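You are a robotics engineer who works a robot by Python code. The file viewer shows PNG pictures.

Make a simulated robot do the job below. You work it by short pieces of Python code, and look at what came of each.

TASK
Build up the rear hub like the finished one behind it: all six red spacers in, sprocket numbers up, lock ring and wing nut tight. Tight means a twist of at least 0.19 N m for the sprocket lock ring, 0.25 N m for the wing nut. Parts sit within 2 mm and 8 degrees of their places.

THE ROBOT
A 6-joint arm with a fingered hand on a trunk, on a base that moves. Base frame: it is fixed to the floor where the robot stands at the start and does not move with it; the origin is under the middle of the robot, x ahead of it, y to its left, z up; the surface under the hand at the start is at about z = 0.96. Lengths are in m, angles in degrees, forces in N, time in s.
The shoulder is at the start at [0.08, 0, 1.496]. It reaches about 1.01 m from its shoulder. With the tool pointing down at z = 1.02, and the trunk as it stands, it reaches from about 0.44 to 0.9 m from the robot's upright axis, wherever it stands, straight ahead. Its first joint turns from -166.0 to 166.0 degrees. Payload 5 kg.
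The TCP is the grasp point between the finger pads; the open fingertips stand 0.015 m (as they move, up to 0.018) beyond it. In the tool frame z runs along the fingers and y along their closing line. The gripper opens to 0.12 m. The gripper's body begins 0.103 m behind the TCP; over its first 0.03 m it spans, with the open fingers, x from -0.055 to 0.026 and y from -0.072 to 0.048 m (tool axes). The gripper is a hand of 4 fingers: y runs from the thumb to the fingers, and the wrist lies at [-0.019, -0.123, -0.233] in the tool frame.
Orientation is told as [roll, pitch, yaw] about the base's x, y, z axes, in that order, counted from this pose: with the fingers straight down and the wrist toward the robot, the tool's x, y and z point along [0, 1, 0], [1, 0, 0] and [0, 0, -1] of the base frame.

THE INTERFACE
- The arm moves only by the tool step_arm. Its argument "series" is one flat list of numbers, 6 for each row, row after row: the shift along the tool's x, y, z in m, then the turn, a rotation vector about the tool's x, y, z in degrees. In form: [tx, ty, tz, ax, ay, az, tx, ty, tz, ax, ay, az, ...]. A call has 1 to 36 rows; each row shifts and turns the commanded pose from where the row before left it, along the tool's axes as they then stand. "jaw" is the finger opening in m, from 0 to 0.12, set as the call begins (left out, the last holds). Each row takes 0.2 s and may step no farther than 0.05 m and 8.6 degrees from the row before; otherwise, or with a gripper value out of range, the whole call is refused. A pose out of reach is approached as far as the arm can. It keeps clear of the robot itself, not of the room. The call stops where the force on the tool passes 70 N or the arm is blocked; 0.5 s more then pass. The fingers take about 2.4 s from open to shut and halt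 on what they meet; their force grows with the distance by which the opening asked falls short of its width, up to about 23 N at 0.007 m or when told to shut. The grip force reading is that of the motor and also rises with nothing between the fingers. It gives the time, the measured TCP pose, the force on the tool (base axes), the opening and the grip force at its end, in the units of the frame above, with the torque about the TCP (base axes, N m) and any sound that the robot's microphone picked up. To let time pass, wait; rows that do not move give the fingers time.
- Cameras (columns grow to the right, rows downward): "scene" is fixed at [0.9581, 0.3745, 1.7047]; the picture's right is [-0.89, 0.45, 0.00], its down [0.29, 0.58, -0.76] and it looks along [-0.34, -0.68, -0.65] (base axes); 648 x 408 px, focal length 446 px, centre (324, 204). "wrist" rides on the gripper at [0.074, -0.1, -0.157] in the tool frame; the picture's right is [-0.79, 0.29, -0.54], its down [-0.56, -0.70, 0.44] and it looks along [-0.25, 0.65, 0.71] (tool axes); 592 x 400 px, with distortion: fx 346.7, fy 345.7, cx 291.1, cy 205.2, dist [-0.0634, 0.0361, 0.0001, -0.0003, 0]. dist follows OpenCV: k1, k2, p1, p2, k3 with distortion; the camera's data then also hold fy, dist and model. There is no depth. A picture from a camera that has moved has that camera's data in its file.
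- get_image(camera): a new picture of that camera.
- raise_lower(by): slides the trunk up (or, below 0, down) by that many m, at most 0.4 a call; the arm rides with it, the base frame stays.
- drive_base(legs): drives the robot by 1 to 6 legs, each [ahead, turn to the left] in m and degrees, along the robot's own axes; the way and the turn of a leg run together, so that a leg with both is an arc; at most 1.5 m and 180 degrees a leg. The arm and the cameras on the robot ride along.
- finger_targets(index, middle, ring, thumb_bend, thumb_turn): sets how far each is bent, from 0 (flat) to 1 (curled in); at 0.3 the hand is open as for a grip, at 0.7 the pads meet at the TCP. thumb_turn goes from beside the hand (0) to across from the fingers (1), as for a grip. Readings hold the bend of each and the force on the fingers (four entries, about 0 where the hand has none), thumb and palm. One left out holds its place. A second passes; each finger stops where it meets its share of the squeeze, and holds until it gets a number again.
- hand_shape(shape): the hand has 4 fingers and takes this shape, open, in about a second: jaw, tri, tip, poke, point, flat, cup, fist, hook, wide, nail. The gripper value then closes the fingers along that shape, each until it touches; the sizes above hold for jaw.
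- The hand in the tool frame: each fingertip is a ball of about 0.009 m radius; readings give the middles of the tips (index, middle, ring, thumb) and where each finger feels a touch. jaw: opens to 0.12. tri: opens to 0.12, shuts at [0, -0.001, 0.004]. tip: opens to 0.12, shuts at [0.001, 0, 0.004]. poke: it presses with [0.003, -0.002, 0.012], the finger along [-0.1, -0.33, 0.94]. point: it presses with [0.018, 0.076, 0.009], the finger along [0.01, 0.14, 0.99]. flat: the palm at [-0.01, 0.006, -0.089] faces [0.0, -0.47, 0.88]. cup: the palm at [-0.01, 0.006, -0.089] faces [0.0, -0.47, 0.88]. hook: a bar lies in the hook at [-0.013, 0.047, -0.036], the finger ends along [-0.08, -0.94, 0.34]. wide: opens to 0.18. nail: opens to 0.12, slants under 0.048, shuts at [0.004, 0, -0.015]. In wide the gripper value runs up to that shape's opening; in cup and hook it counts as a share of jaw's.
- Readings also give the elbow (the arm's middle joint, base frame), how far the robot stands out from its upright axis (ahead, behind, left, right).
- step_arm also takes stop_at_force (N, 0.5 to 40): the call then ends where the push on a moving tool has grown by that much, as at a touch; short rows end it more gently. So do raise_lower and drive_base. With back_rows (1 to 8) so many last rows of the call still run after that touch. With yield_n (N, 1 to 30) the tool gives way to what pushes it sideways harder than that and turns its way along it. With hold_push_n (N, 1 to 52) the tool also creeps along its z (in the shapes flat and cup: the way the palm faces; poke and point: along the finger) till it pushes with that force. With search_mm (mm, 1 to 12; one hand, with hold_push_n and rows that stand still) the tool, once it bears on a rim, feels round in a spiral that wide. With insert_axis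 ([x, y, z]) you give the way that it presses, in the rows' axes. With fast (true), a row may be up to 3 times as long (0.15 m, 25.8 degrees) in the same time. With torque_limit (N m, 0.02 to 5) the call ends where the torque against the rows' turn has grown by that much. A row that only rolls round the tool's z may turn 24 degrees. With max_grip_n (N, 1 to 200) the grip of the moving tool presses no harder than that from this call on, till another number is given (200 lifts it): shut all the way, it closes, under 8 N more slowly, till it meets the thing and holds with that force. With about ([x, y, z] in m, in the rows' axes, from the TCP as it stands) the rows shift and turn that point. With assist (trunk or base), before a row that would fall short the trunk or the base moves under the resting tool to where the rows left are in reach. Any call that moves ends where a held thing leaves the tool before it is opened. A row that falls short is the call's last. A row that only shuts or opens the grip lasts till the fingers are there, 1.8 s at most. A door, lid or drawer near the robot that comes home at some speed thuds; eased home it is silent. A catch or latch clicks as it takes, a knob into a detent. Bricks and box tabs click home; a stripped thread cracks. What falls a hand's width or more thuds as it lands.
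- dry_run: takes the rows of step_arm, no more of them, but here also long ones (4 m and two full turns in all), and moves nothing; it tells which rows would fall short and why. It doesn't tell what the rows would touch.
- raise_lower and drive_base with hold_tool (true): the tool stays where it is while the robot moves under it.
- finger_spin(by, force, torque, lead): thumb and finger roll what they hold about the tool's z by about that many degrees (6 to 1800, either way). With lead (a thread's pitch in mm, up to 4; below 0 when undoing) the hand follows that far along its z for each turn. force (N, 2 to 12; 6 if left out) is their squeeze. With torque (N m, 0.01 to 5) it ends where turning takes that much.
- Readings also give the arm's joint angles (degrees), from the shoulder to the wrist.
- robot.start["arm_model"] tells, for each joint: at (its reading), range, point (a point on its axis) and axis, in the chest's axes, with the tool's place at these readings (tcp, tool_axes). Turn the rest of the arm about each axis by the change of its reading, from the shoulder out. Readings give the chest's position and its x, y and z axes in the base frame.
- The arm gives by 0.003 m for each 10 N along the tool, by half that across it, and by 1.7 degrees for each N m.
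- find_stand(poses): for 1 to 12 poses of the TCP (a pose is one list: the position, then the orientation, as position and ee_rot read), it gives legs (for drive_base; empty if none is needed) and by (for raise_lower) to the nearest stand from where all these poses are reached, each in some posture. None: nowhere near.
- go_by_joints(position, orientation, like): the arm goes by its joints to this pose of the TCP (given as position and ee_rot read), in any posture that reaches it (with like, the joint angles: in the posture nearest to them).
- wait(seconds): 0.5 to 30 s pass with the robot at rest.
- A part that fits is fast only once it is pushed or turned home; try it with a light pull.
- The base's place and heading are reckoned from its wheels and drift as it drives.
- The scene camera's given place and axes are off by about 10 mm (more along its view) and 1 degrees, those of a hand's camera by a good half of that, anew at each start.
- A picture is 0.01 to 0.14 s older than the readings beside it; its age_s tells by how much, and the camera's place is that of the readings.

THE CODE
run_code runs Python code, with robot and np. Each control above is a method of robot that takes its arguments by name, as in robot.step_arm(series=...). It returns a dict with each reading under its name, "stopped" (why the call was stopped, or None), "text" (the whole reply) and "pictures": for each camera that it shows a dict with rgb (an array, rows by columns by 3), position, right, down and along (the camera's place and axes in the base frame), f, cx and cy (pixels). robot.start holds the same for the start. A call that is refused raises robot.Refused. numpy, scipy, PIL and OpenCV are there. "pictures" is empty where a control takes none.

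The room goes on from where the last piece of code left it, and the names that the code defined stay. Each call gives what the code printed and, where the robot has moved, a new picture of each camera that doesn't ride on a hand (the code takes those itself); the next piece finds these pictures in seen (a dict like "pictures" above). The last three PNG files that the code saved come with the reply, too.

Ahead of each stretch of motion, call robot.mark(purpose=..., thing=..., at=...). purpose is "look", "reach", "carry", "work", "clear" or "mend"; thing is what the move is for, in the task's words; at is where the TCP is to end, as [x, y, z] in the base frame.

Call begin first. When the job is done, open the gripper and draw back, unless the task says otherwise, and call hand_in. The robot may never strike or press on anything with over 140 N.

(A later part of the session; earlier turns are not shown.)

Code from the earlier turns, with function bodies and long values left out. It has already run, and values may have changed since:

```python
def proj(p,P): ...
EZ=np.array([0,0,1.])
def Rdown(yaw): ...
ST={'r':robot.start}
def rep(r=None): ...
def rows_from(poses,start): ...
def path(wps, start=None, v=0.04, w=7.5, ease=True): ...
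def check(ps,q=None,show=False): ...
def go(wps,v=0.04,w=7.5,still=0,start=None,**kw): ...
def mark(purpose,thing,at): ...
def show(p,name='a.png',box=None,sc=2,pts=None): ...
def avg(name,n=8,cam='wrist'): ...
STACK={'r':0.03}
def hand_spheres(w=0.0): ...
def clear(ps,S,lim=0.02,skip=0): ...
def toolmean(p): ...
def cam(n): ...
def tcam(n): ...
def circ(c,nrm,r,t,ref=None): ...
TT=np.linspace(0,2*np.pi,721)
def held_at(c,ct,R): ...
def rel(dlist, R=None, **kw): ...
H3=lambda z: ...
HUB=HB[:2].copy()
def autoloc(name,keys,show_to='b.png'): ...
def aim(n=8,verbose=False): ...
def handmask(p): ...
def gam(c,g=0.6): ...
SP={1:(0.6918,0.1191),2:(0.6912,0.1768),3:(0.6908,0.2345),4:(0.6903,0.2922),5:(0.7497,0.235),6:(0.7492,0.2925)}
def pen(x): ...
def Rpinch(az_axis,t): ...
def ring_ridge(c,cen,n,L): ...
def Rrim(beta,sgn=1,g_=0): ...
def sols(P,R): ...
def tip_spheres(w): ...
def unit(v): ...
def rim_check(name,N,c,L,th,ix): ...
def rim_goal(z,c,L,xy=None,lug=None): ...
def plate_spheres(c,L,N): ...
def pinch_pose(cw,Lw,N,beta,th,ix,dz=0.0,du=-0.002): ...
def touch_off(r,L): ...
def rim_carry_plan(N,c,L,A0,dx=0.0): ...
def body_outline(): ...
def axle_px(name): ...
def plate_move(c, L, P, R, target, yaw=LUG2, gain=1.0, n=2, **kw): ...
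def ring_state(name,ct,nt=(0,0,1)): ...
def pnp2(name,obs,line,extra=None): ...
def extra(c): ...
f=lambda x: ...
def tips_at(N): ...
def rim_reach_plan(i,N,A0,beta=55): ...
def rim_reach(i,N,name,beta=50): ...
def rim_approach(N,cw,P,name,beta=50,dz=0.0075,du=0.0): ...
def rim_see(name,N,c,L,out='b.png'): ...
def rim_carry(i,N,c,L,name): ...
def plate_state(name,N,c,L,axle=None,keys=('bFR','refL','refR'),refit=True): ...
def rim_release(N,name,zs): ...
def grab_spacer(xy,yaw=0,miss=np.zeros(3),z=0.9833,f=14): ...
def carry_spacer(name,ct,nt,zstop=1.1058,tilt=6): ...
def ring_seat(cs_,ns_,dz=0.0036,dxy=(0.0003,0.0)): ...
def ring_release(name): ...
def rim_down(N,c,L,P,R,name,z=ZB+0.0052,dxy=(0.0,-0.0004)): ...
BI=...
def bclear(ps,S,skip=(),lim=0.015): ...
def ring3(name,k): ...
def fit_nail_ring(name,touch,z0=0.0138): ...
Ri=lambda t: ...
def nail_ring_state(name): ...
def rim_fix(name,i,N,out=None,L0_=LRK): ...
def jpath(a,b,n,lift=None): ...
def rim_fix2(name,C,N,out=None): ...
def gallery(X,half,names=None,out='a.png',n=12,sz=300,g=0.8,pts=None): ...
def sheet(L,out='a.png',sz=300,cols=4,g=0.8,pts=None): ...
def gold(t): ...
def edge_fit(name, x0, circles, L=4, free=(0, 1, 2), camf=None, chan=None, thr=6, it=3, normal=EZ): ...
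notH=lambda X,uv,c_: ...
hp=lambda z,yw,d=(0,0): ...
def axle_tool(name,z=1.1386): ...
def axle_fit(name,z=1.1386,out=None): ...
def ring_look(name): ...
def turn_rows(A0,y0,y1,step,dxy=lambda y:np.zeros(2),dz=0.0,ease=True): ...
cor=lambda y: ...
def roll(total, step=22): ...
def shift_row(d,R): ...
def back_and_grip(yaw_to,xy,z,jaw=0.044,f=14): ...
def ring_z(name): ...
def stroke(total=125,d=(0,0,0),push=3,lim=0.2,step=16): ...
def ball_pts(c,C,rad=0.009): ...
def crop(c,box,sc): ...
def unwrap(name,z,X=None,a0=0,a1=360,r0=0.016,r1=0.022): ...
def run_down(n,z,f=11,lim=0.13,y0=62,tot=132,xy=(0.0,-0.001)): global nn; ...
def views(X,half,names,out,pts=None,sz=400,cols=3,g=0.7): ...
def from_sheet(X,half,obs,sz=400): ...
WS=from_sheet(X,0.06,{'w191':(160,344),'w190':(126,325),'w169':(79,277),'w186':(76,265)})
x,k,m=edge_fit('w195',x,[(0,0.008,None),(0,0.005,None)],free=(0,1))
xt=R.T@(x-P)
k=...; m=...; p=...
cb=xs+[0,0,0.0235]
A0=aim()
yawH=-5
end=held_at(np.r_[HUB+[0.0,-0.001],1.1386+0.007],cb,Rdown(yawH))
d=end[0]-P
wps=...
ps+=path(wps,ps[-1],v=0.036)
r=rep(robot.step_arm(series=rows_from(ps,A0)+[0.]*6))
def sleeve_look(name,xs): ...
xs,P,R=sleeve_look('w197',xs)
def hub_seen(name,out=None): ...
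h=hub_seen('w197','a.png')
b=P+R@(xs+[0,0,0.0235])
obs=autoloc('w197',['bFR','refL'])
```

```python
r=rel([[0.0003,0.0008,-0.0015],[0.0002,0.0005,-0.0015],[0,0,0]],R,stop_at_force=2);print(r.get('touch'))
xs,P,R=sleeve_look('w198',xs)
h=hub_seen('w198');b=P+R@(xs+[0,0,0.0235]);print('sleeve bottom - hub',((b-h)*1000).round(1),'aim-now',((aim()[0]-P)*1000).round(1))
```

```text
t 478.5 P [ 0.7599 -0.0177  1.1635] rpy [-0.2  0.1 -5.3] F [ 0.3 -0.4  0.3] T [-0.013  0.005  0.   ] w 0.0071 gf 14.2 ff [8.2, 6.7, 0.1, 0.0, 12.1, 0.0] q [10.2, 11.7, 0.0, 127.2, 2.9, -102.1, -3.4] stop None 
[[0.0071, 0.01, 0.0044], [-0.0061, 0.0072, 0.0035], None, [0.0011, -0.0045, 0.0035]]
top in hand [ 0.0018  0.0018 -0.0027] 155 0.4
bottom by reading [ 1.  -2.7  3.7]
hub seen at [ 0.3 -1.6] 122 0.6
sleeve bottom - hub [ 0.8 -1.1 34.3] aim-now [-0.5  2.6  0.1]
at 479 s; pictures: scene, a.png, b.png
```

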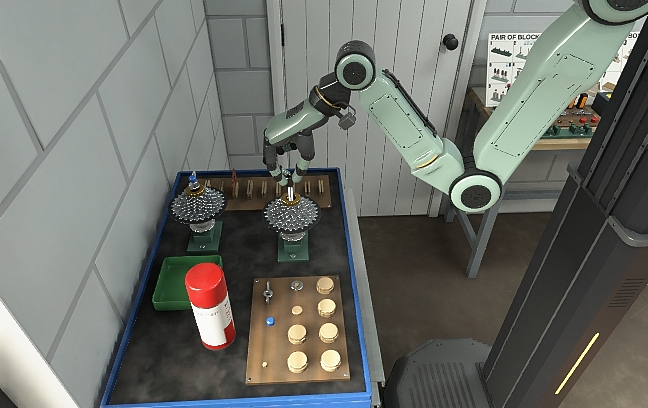

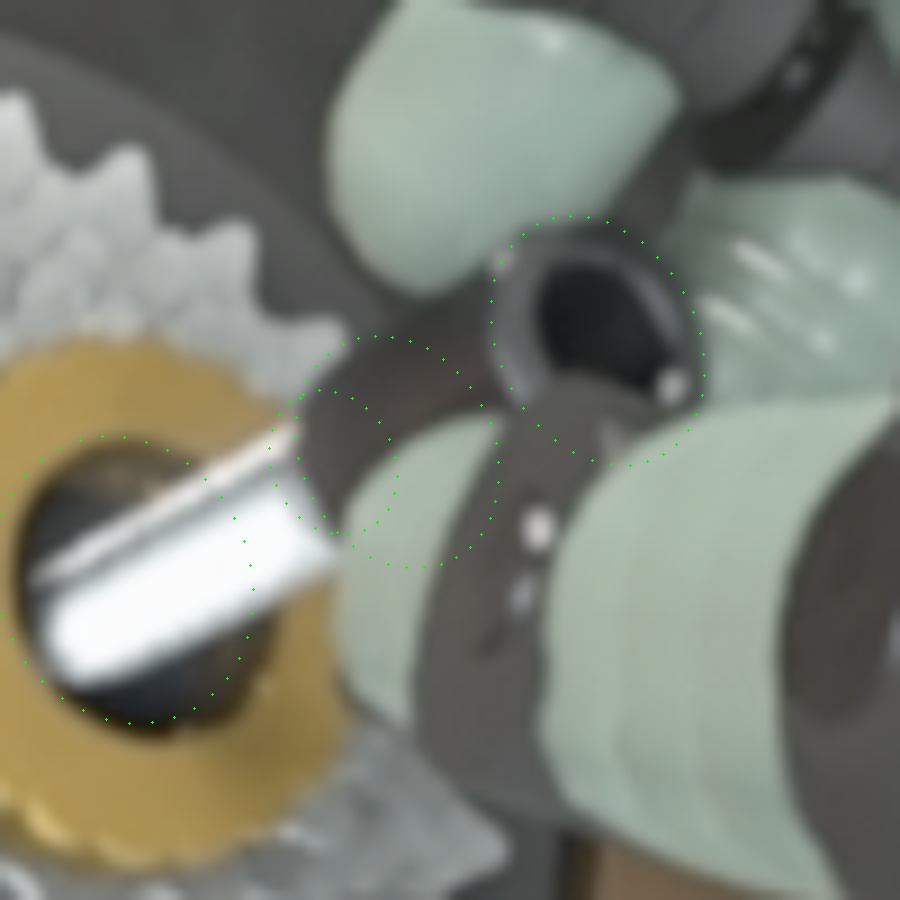

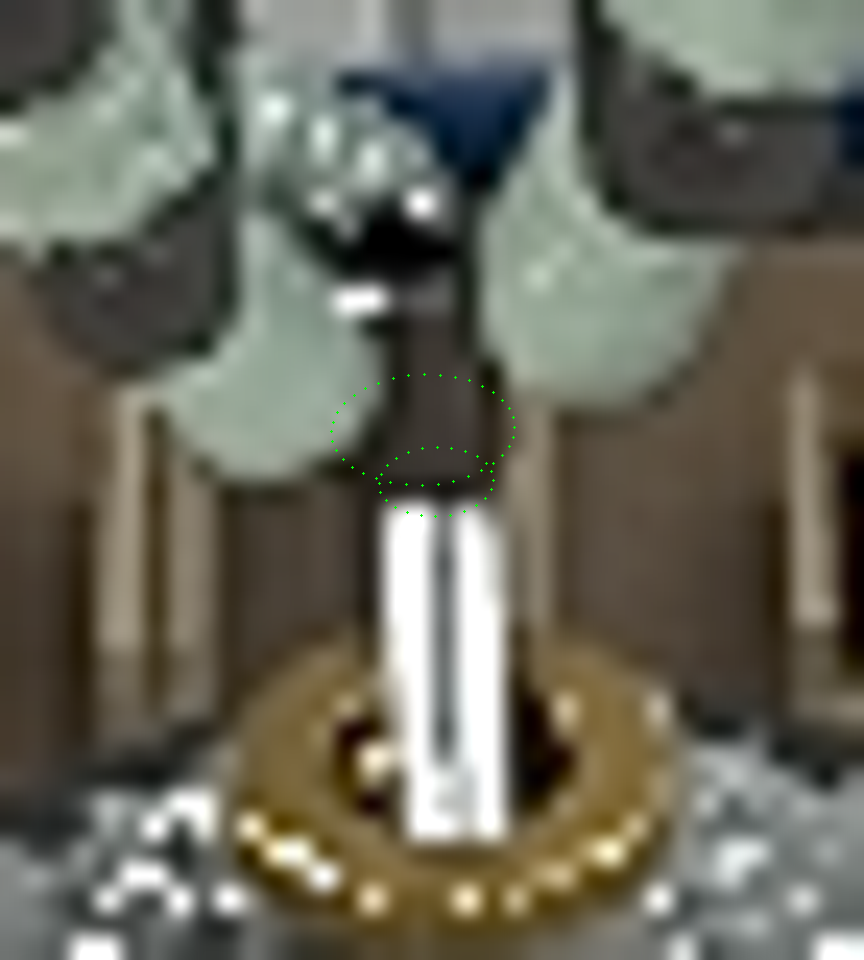

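```python
r=rel([[-0.0005,0.0005,-0.001],[-0.0002,0.0002,-0.0015],[0,0,-0.002],[0,0,-0.002],[0,0,-0.003],[0,0,0]],R,stop_at_force=2);print(r.get('touch'))
xs,P,R=sleeve_look('w199',xs)
h=hub_seen('w199');b=P+R@(xs+[0,0,0.0235]);print('sleeve bottom - hub',((b-h)*1000).round(1),'aim-now',((aim()[0]-P)*1000).round(1))
```

```text
t 480.0 P [ 0.7598 -0.0159  1.1534] rpy [-0.2  0.1 -5.3] F [ 0.1  0.8 -0.4] T [-0.004  0.009  0.01 ] w 0.0071 gf 14.1 ff [8.3, 6.9, 0.0, 0.0, 12.0, 0.0] q [9.9, 10.6, 0.0, 126.8, 2.7, -100.6, -3.2] stop None 
[[0.0068, 0.0089, 0.0043], [-0.0057, 0.0067, 0.0037], None, [0.0012, -0.0054, 0.0031]]
top in hand [ 0.0018  0.0017 -0.0027] 152 0.39
bottom by reading [ 0.6 -0.4 -5.5]
hub seen at [ 0.8 -1.4] 103 0.38
sleeve bottom - hub [-0.2  1.  25.1] aim-now [-0.8  1.  -0.5]
at 480 s; pictures: scene, a.png, b.png
```

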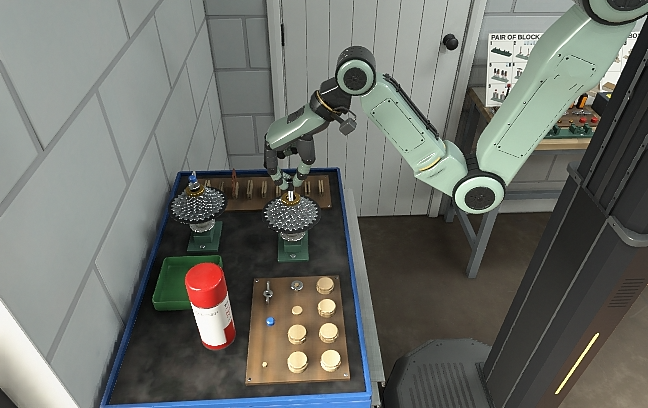

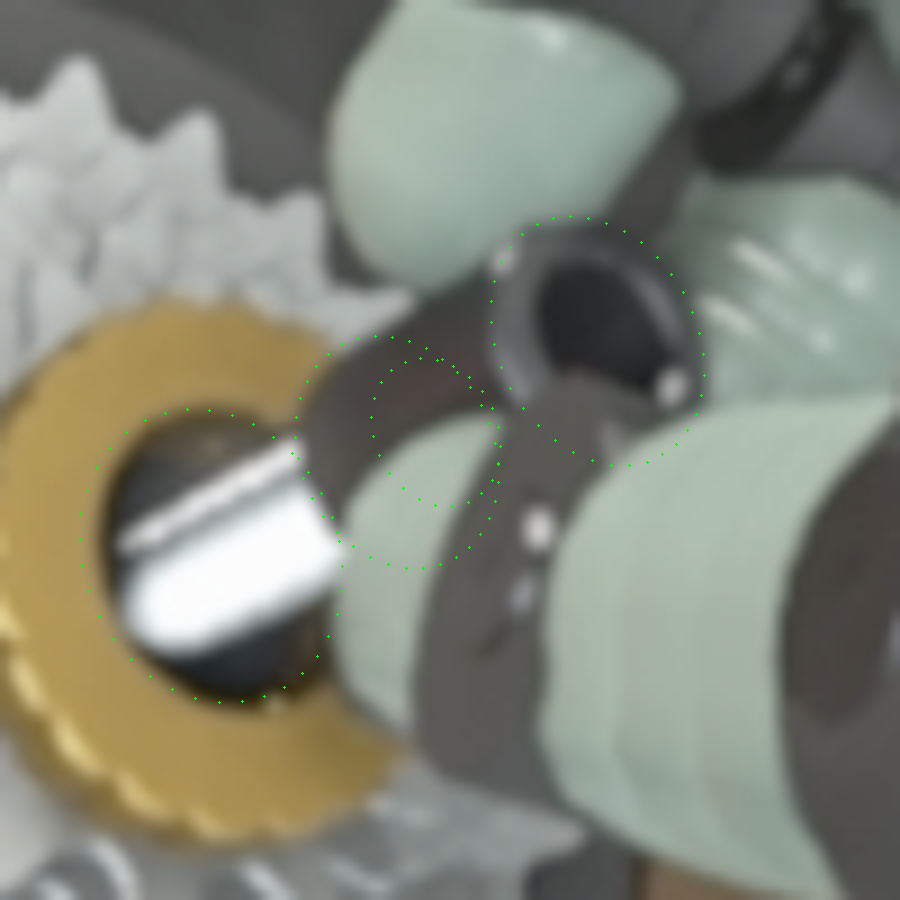

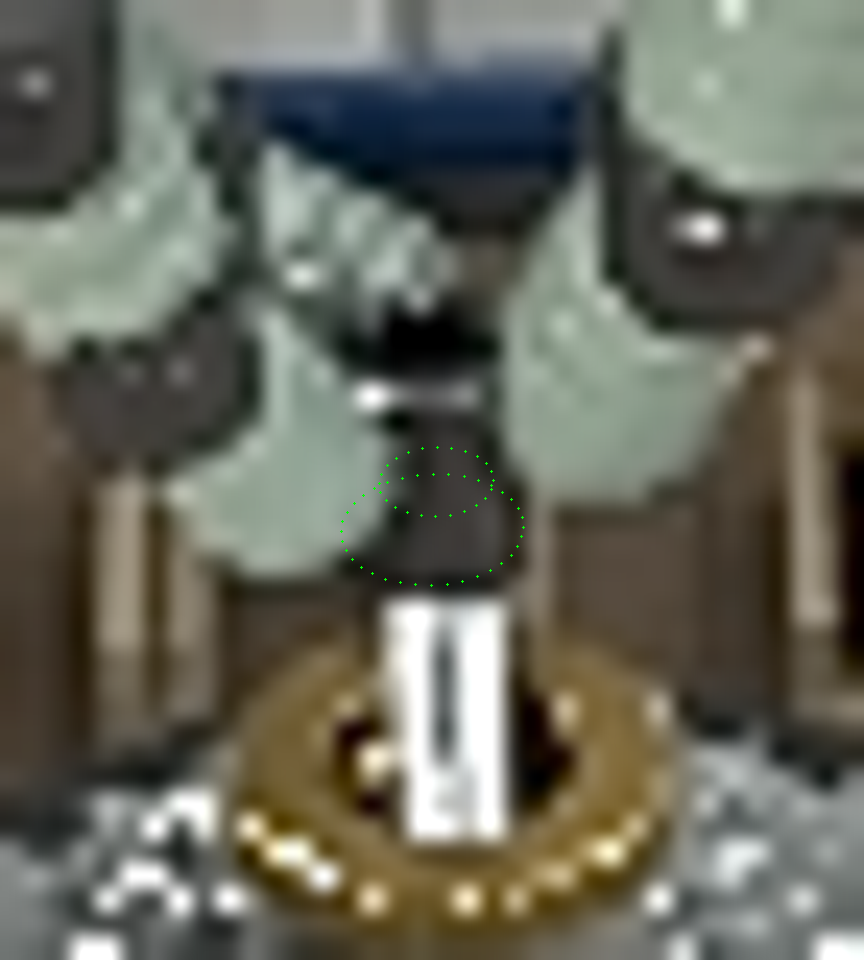

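```python
r=rel([[0.0001,-0.0004,-0.004],[0.0001,-0.0004,-0.005],[0,0,-0.005],[0,0,-0.005],[0,0,-0.005],[0,0,-0.003],[0,0,-0.002],[0,0,0]],R,stop_at_force=5);print(r.get('touch'))
xs,P,R=sleeve_look('w200',xs)
```

```text
t 482.1 P [ 0.759  -0.016   1.1257] rpy [-0.1  0.1 -5.2] F [0.8 2.2 0.6] T [ 0.03  -0.019  0.01 ] w 0.0077 gf 14.1 ff [8.9, 5.4, 0.0, 0.1, 8.3, 0.1] q [10.1, 7.9, 0.0, 124.6, 2.8, -95.7, -3.6] stop None 
[[0.0071, 0.0089, 0.0039], [-0.0062, 0.007, 0.0043], None, [0.0017, -0.0054, 0.0028]]
top in hand [ 0.0021  0.0018 -0.0027] 160 0.43
bottom by reading [ -0.4  -0.6 -33.5]
at 482 s; pictures: scene, a.png, b.png
```

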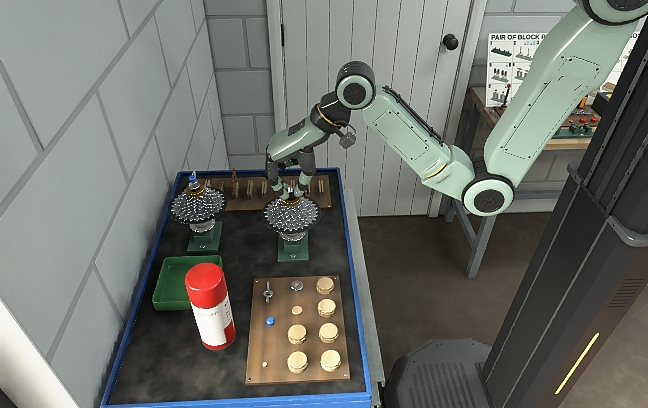

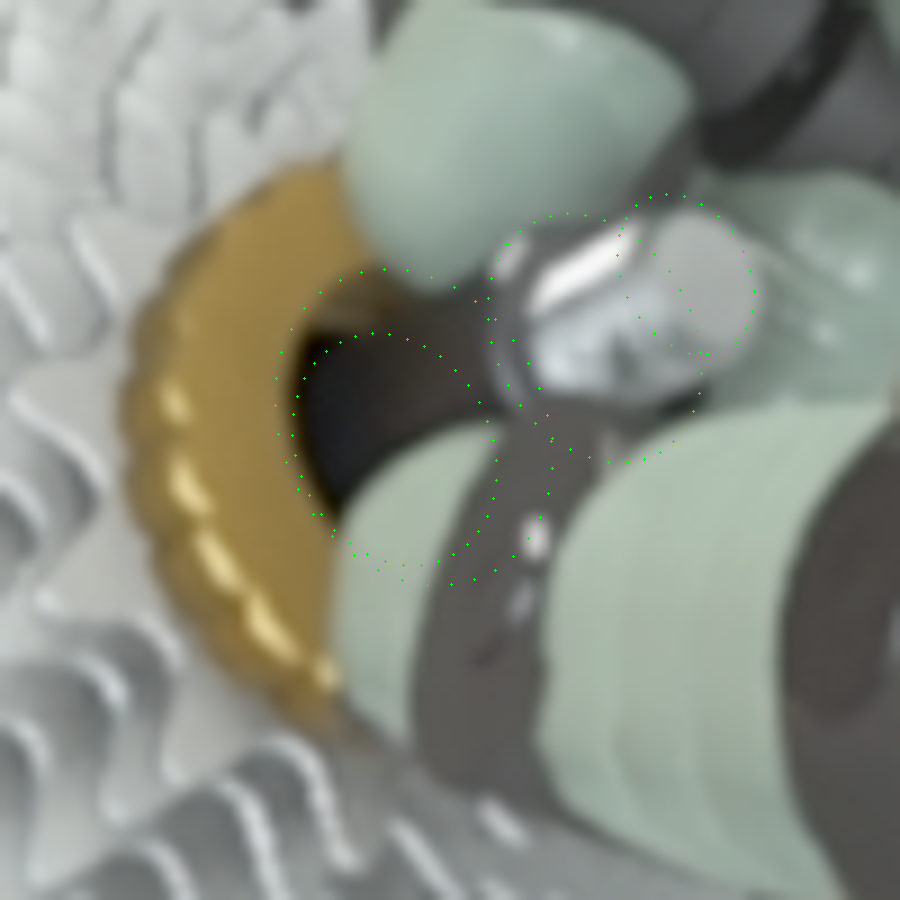

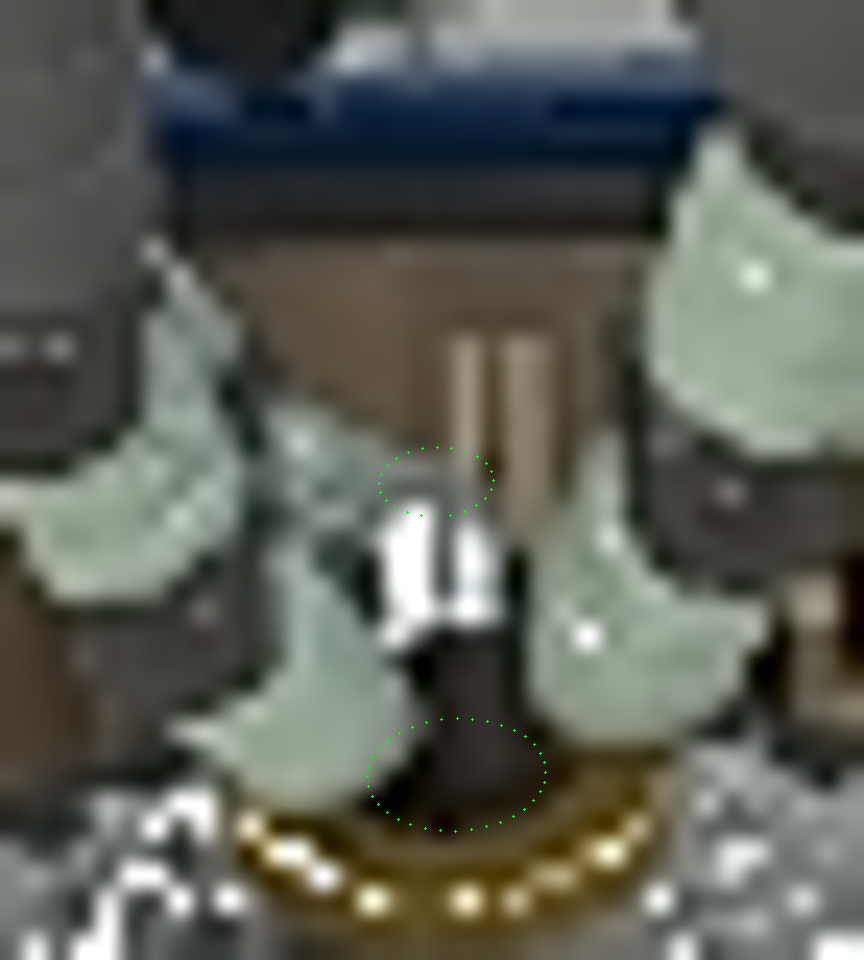

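```python
A0=aim();P=A0[0];mark('clear','black sleeve',H3(1.164))
ps=[A0,(P+[0,0,0.002],A0[1])];ps+=path([(np.r_[HUB+[-0.001,-0.001],1.145],Rdown(-9)),(np.r_[HUB+[-0.002,0.004],1.164],Rdown(-15))],ps[-1],v=0.02)
r=rep(robot.step_arm(series=rows_from(ps,A0),jaw=0.034))
p=avg('w201',6);h=hub_seen('w201')
for z in (1.116,):
    x,k,m=edge_fit('w201',np.r_[h[:2],z],[(0,0.008,None)],L=4,free=(2,));print('sleeve top',x,k,m)
u=proj(cam('w201'),x)[0].astype(int);show(gam(cam('w201'),0.7),'a.png',(u[0]-45,u[1]-45,u[0]+55,u[1]+45),9,pts=circ(x,EZ,0.008,TT[::20]))
avg('Stmp',12,'scene');show(gam(cam('Stmp'),0.8),'b.png',(272,176,308,212),24)
for yaw in (-60,-45,-30,-15,0,15,30,45):
    print(yaw,end=' ');e=[(np.r_[WS[:2],0.985],Rdown(yaw))];clear(e,hand_spheres(0.034),0.03);bclear(e,hand_spheres(0.034),skip=('washer',))
```

```text
t 484.4 P [ 0.7587 -0.0105  1.1647] rpy [  0.2  -0.4 -15.1] F [-0.  -0.2  0.3] T [ 0.056  0.046 -0.01 ] w 0.0354 gf 0.1 ff [0.0, 0.0, 0.0, 0.0, 0.0, 0.0] q [6.0, 11.2, 0.0, 128.4, -5.6, -102.6, 6.1] stop None 
hub seen at [ 1.2 -0.9] 101 0.38
sleeve top [ 0.7625 -0.0149  1.1203] 83 0.7201806567662535
-60 clear {'table': (0.0035, 0), 'hub': (0.0114, 0), 'board': (-0.0185, 0)}
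{}
-45 clear {'table': (0.0035, 0), 'hub': (0.0077, 0), 'board': (-0.0185, 0)}
{'p1': (12.2, 0)}
-30 clear {'table': (0.0035, 0), 'hub': (0.0072, 0), 'board': (-0.0185, 0)}
{'p1': (6.5, 0)}
-15 clear {'table': (0.0035, 0), 'hub': (0.0082, 0), 'board': (-0.0185, 0)}
{'wingB': (14.8, 0), 'p1': (2.6, 0)}
0 clear {'table': (0.0035, 0), 'hub': (0.0123, 0), 'board': (-0.0185, 0)}
{'p1': (1.5, 0)}
15 clear {'table': (0.0035, 0), 'hub': (0.0192, 0), 'board': (-0.0185, 0)}
{'p1': (3.5, 0)}
30 clear {'table': (0.0035, 0), 'hub': (0.0248, 0), 'board': (-0.0185, 0)}
{'p1': (7.9, 0)}
45 clear {'table': (0.0035, 0), 'hub': (0.0252, 0), 'board': (-0.0185, 0)}
{'p1': (13.9, 0)}
at 484 s; pictures: scene, a.png, b.png
```

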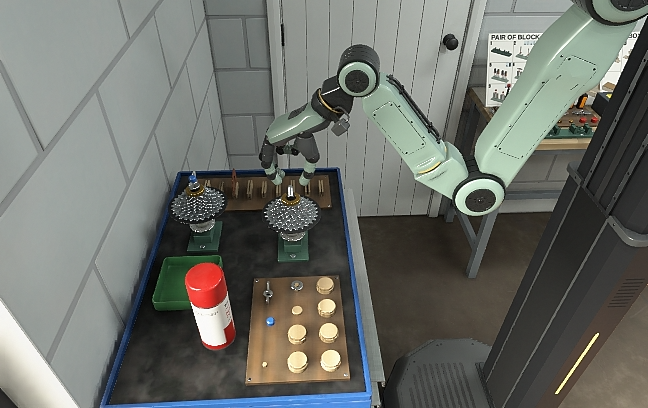

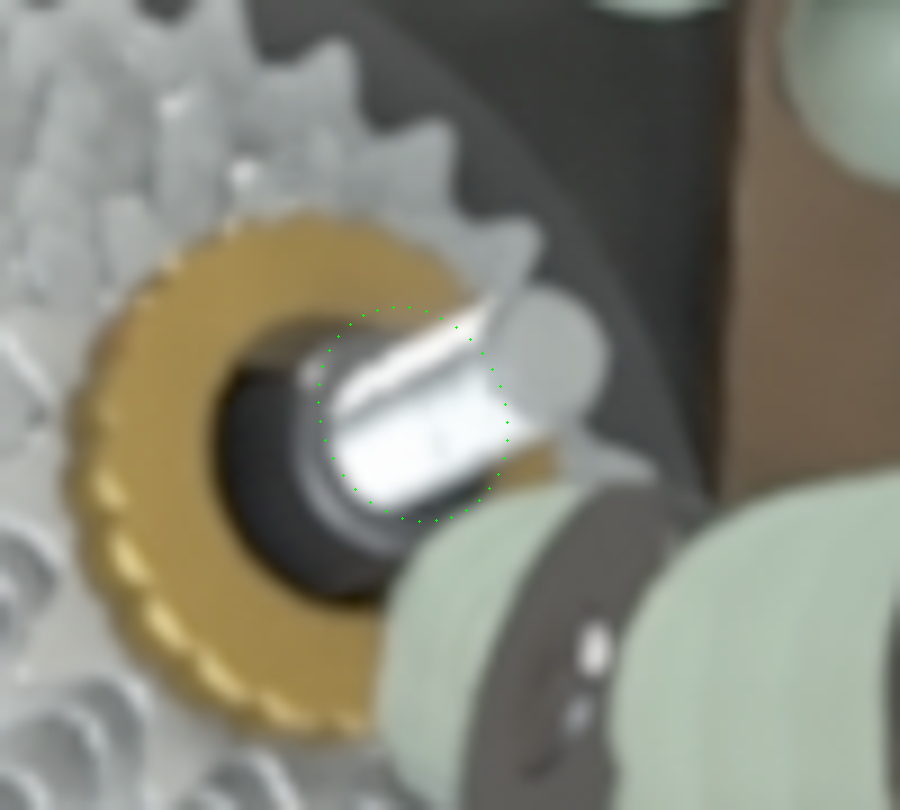

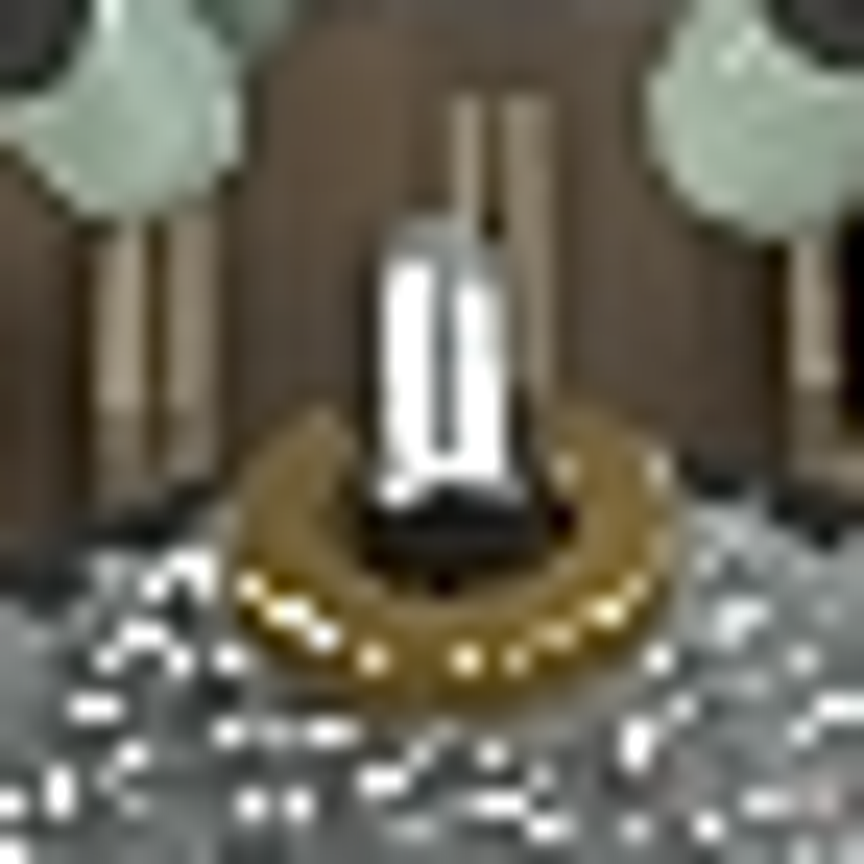

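```python
STACK['discs'].append((0.008,1.1168))
yaw=30;A0=aim();P=A0[0];end=(np.r_[WS[:2],1.005]-Rdown(yaw)@[0.0,0.002,0],Rdown(yaw));d=end[0]-P
wps=[(P+d*[0.3,0.42,0.1],Rdown(0)),(P+d*[0.8,0.9,0.5],Rdown(20)),(end[0]+[0,0.001,0.025],Rdown(29)),end]
ps=path(wps,A0,v=0.036,w=8);assert check(ps);clear(ps,hand_spheres(0.034),0.025);bclear(ps,hand_spheres(0.034))
mark('reach','washer',[*WS[:2],0.985])
r=rep(robot.step_arm(series=rows_from(ps,A0)+[0.]*6,jaw=0.032))
p=avg('w202',6);P,R=toolmean(p);print('aim miss',P-end[0])
for rr in (0.0115,0.012,0.0125):
    x,k,m=edge_fit('w202',WS,[(0,rr,None)],free=(0,1));print(rr,x,k,m,R.T@(x-P))
show(gam(cam('w202'),0.8),'a.png',(220,215,340,335),8,pts=np.r_[circ(x,EZ,0.012,TT[::20]),circ(x-[0,0,0.002],EZ,0.012,TT[::20])])
```

```text
rows 8 margin [159.  68.  18. 146.  13. 143.] err 0.0 maxstep [2. 2. 5. 4. 5. 6.] end [  1.   2. 110.  18. -79. -29.]
clear {'table': (0.0235, 7), 'hub': (0.0148, 0), 'board': (0.0015, 7)}
{'washer': (12.0, 7)}
t 486.4 P [0.7469 0.1154 1.0033] rpy [-0.1 -0.1 29.9] F [ 1.2 -0.1  0.4] T [ 0.005  0.013 -0.02 ] w 0.0314 gf 0.1 ff [0.0, 0.1, 0.1, 0.1, 0.0, 0.0] q [0.3, 1.4, 0.0, 109.6, 17.9, -78.4, -28.6] stop None 
aim miss [-0.0016  0.0002 -0.0022]
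0.0115 [0.7507 0.1176 0.9816] 90 0.4535622399492172 [-0.0003  0.0035  0.0212]
0.012 [0.7502 0.1177 0.9816] 90 0.20768538861026387 [0.     0.0031 0.0212]
0.0125 [0.75   0.1178 0.9816] 90 0.38692756009741147 [0.0002 0.003  0.0212]
at 486 s; pictures: scene, a.png
```

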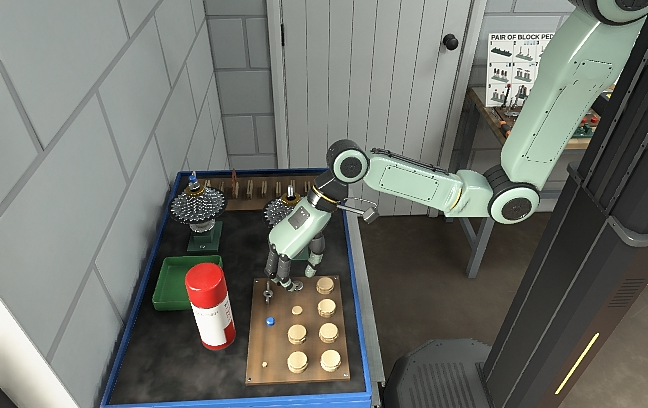

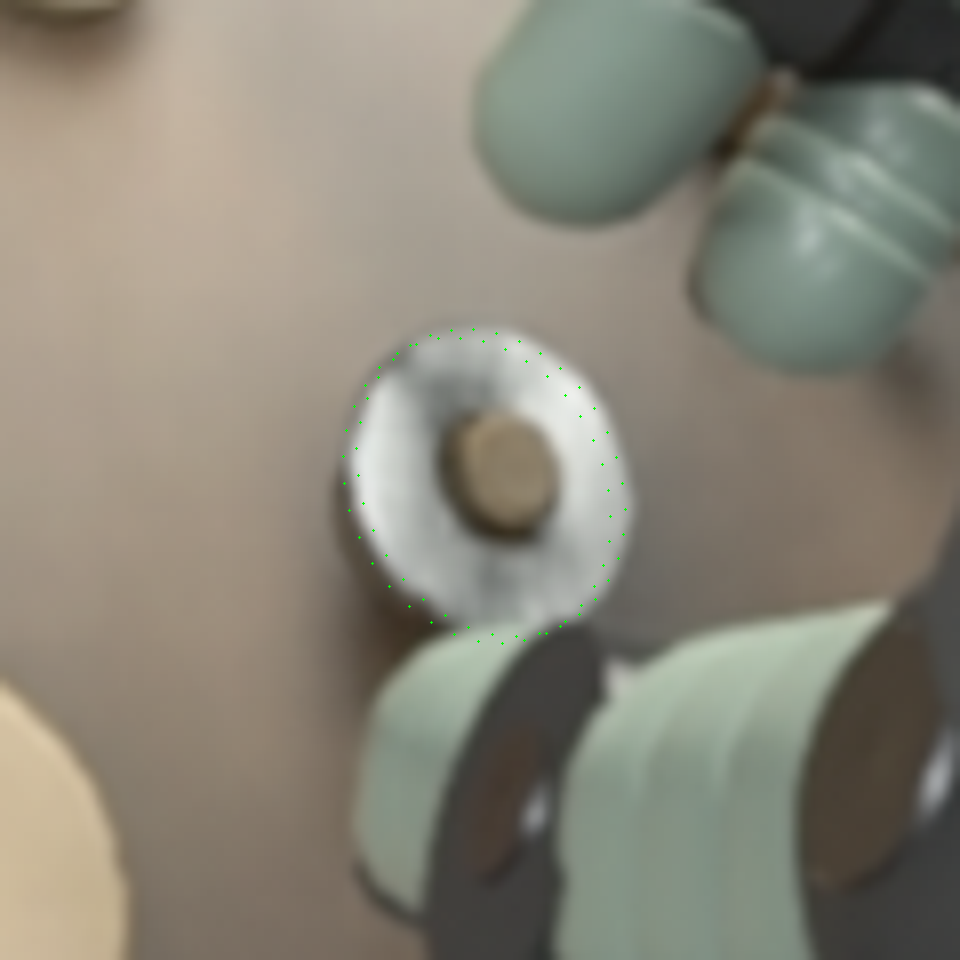

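```python
c=cam('w202');Wz=lambda z:edge_fit('w202',np.r_[x[:2]+(x[2]-z)*(x[:2]-c['position'][:2])/(c['position'][2]-x[2]),z],[(0,0.012,None)],free=(0,1))[0]
X1=Wz(0.9816);X2=Wz(0.978);print(X1,X2)
pts=np.r_[circ(X1,EZ,0.012,TT[::20]),circ([0.7513,0.1767,0.981],EZ,0.0195,TT[::15])]
views(np.array([0.7505,0.135,0.98]),0.035,('w158','w82','w155','w118','w141','w11'),'a.png',pts)
avg('S30',12,'scene');show(gam(cam('S30'),0.8),'b.png',(280,272,314,300),26,pts=np.r_[circ(X1,EZ,0.012,TT[::20]),circ([*SP[1],0.982],EZ,0.017,TT[::20])])
x3=edge_fit('w202',X1,[(0,0.012,None)])[0];print(x3)
```

```text
[0.7502 0.1177 0.9816] [0.7531 0.1175 0.978 ]
[0.748  0.118  0.9843]
at 486 s; pictures: a.png, b.png
```

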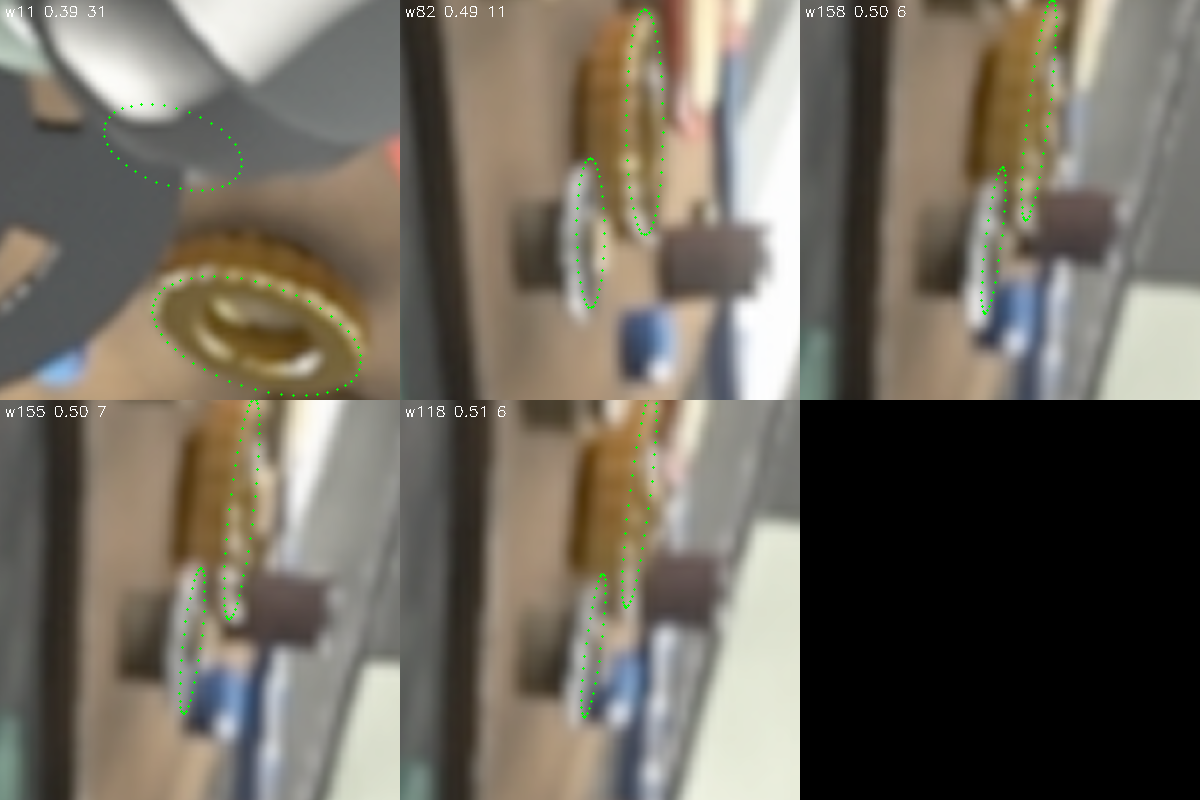

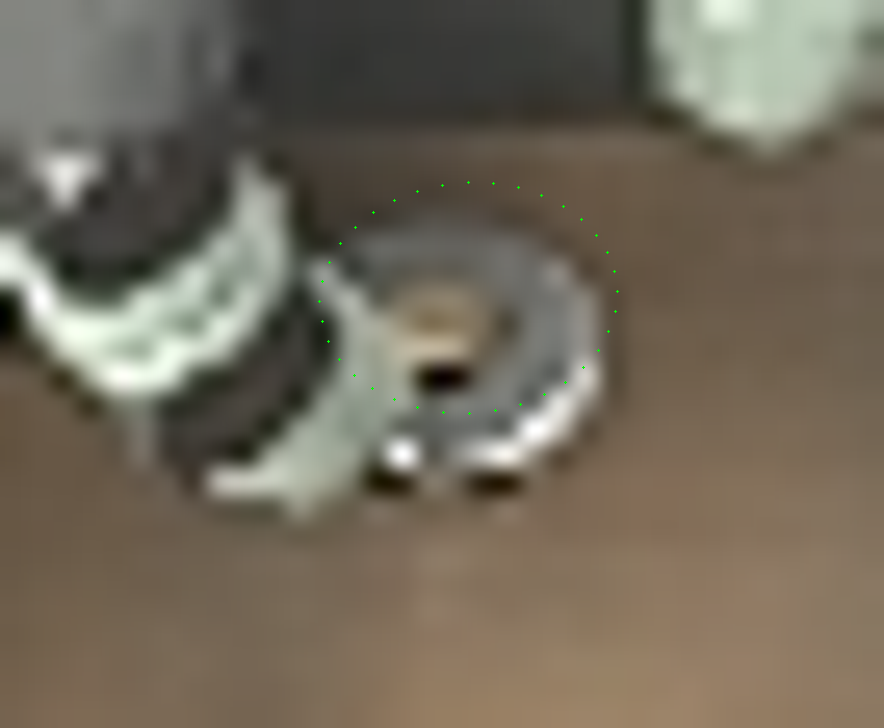

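```python
X1=Wz(0.9803);A0=aim();miss=P-A0[0]
tg=(np.r_[X1[:2],0.9835]-Rdown(yaw)@[0.0002,0.0015,0]-0.35*miss*[1,1,0],Rdown(yaw))
r=go([(tg[0]+[0,0,0.011],tg[1]),tg],v=0.008,w=4,start=A0,still=1)
p=avg('w203',6);P,R=toolmean(p)
x,k,m=edge_fit('w203',X1,[(0,0.012,None)],free=(0,1));xt=R.T@(x-P);print(x,k,m,'tool',xt)
show(gam(cam('w203'),0.8),'b.png',(230,205,350,325),7,pts=np.r_[circ(x,EZ,0.012,TT[::20])])
if abs(xt[0])<0.002 and abs(xt[1]-0.0015)<0.003 and 0.0008<xt[2]<0.0042:
    r=rep(robot.step_arm(series=[0.]*18,jaw=0.0,max_grip_n=10));print(r['fingertips'],r.get('touch'),r.get('mean force'))
    p=avg('w204',6);c=tcam('w204');xs,k,m=edge_fit('w204',xt,[(0,0.012,None)],free=(0,1),camf=c);print(xs,k,m)
    show(gam(c,0.8),'a.png',(230,205,350,325),8,pts=np.r_[circ(xs,EZ,0.012,TT[::20])])
```

```text
rows 4 margin [164.  67.  38. 146.  37. 142.] err 0.0 maxstep [0. 0. 1. 0. 1. 0.] end [  0.   1. 106.  18. -75. -30.]
t 487.5 P [0.7511 0.1162 0.9845] rpy [-0.2  0.  29.8] F [ 0.2 -0.1  0.8] T [ 0.003 -0.031  0.02 ] w 0.0314 gf 0.1 ff [0.0, 0.1, 0.1, 0.0, 0.1, 0.0] q [0.4, 1.4, 0.0, 106.3, 18.2, -75.3, -29.7] stop None 
[0.7515 0.118  0.9803] 90 0.4137223162397768 tool [0.0013 0.0015 0.0032]
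t 489.4 P [0.7511 0.1163 0.9847] rpy [-0.2  0.  29.8] F [ 0.1  0.9 -0.2] T [-0.004  0.009 -0.01 ] w 0.015 gf 9.5 ff [5.8, 3.5, 0.0, 0.0, 8.2, 0.1] q [0.4, 1.4, 0.0, 106.3, 18.2, -75.3, -29.6] stop None 
[[0.0106, 0.0165, 0.0055], [-0.0121, 0.0164, 0.0055], [-0.0328, -0.0071, -0.0744], [0.0, -0.017, 0.0025]] [[0.008, 0.0122, 0.0053], [-0.0067, 0.01, 0.0048], None, [-0.0004, -0.0111, 0.0037]] [0.52, 0.09, 0.35]
[0.0018 0.0002 0.0032] 70 0.42327534148911733
at 489 s; pictures: scene, b.png, a.png
```

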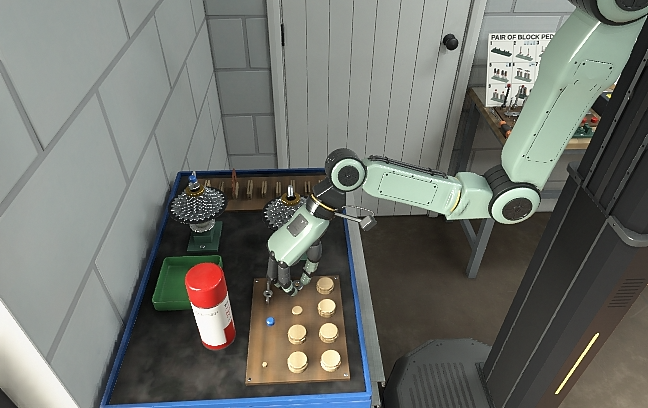

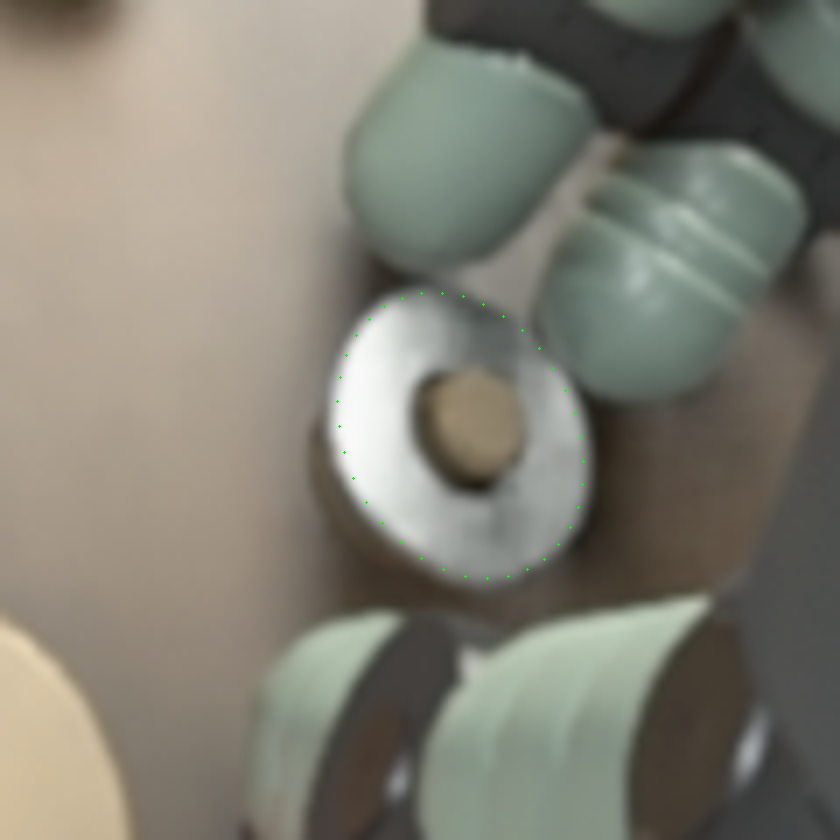

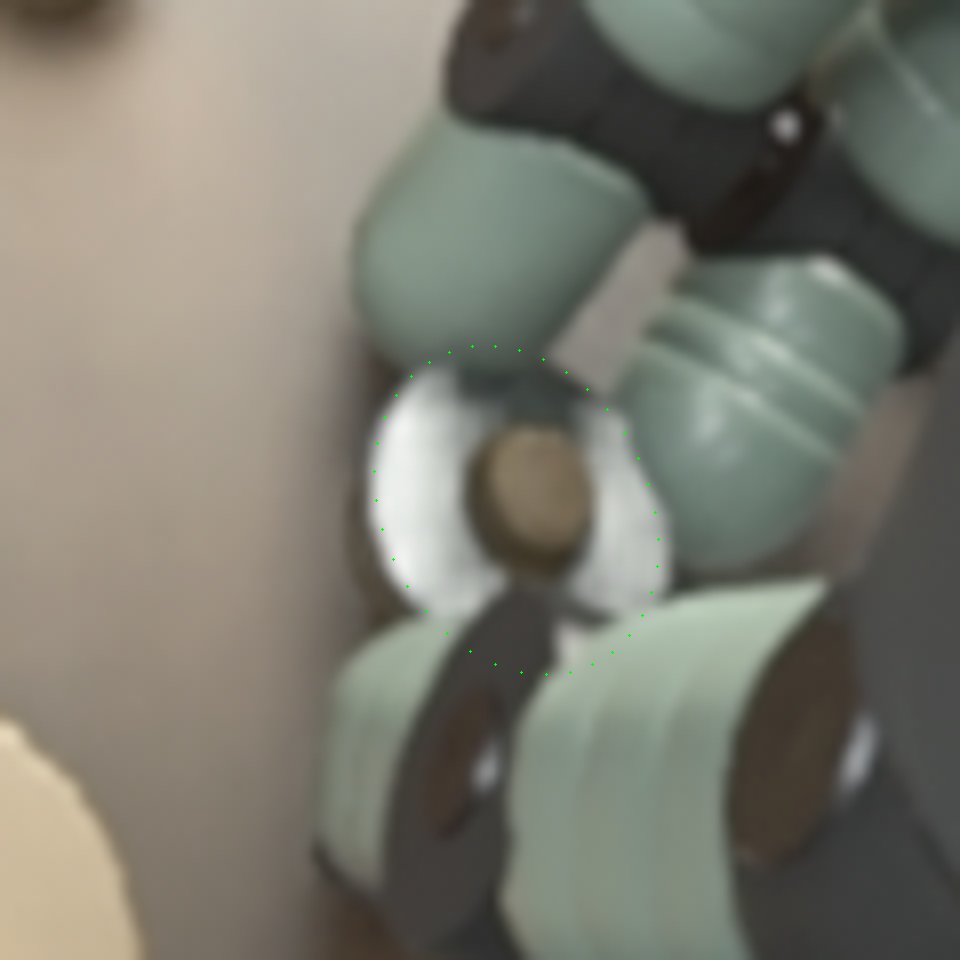

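```python
BI.pop('washer');cw0=np.array([0.001,0.0008,0.0045]);A0=aim();P=A0[0];yawH=-5
end=held_at(np.r_[HUB+[0.0,-0.0008],1.1386+0.0055],cw0,Rdown(yawH));hi=end[0]+[0,0,0.013];d=hi-P
wps=[(P+[0,0,0.02],A0[1]),(P+d*[0.1,0.06,0.45],Rdown(24)),(P+d*[0.6,0.38,0.88],Rdown(10)),(P+d*[0.95,0.85,1.03],Rdown(-2)),(hi,end[1])]
ps=[(P+[0,0,0.002],A0[1]),(P+[0,0,0.007],A0[1])];ps+=path(wps,ps[-1],v=0.034);ps+=path([end],ps[-1],v=0.007)
assert check(ps);clear(ps[3:],hand_spheres(0.017),0.02)
mark('carry','washer',H3(1.124))
r=rep(robot.step_arm(series=rows_from(ps,A0)+[0.]*6));print(r['fingertips'],r.get('touch'))
def washer_look(name,xs):
    p=avg(name,6);c=tcam(name);P,R=toolmean(p);T=np.array([t for t in ST['r'].get('touch',[]) if t is not None]).reshape(-1,3)
    if len(T)==3: xs=np.r_[xs[:2],T[:,2].mean()-0.0012]
    xs,k,m=edge_fit(name,xs,[(0,0.0122,None),(0,0.0054,None)],free=(0,1),camf=c,L=3);print('top in hand',xs,k,round(m,2))
    h=hub_seen(name);b=P+R@xs;print('washer top - axle top',((b-np.r_[h[:2],1.1386])*1000).round(1),'aim-now',((aim()[0]-P)*1000).round(1))
    show(gam(cam(name),0.7),'a.png',(240,220,340,320),9,pts=np.r_[circ(b,EZ,0.0122,TT[::20]),circ(b,EZ,0.0054,TT[::20]),circ(np.r_[h[:2],1.1386],EZ,0.005,TT[::30])])
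    avg('Stmp',12,'scene');show(gam(cam('Stmp'),0.8),'b.png',(272,170,308,206),24,pts=np.r_[circ(b,EZ,0.012,TT[::20]),circ(H3(1.1386),EZ,0.005,TT[::30])]);return xs,P,R
xs,P,R=washer_look('w205',xs)
```

```text
rows 13 margin [154.  67.  19. 146.  12. 142.] err 0.0 maxstep [3. 2. 4. 3. 5. 5.] end [  10.   10.  126.    3. -100.   -4.]
clear {'hub': (0.0039, 9)}
t 492.7 P [ 0.7611 -0.0172  1.149 ] rpy [ 0.1  0.  -5. ] F [-0.8 -0.2 -1.4] T [-0.009 -0.004 -0.03 ] w 0.0155 gf 10.4 ff [7.1, 3.8, 0.1, 0.0, 10.1, 0.0] q [10.2, 10.2, 0.0, 126.1, 3.2, -99.5, -3.6] stop None 
[[0.0106, 0.0165, 0.0055], [-0.0127, 0.015, 0.0043], [-0.0331, -0.0047, -0.078], [0.0, -0.017, 0.0025]] [[0.0077, 0.0109, 0.0058], [-0.0088, 0.0102, 0.0043], None, [0.0012, -0.0105, 0.0038]]
top in hand [0.0011 0.0001 0.0034] 146 0.4
hub seen at [ 1.1 -1.3] 92 0.38
washer top - axle top [-1.  -1.1  6.8] aim-now [-0.7  2.2 -0.4]
at 493 s; pictures: scene, a.png, b.png
```

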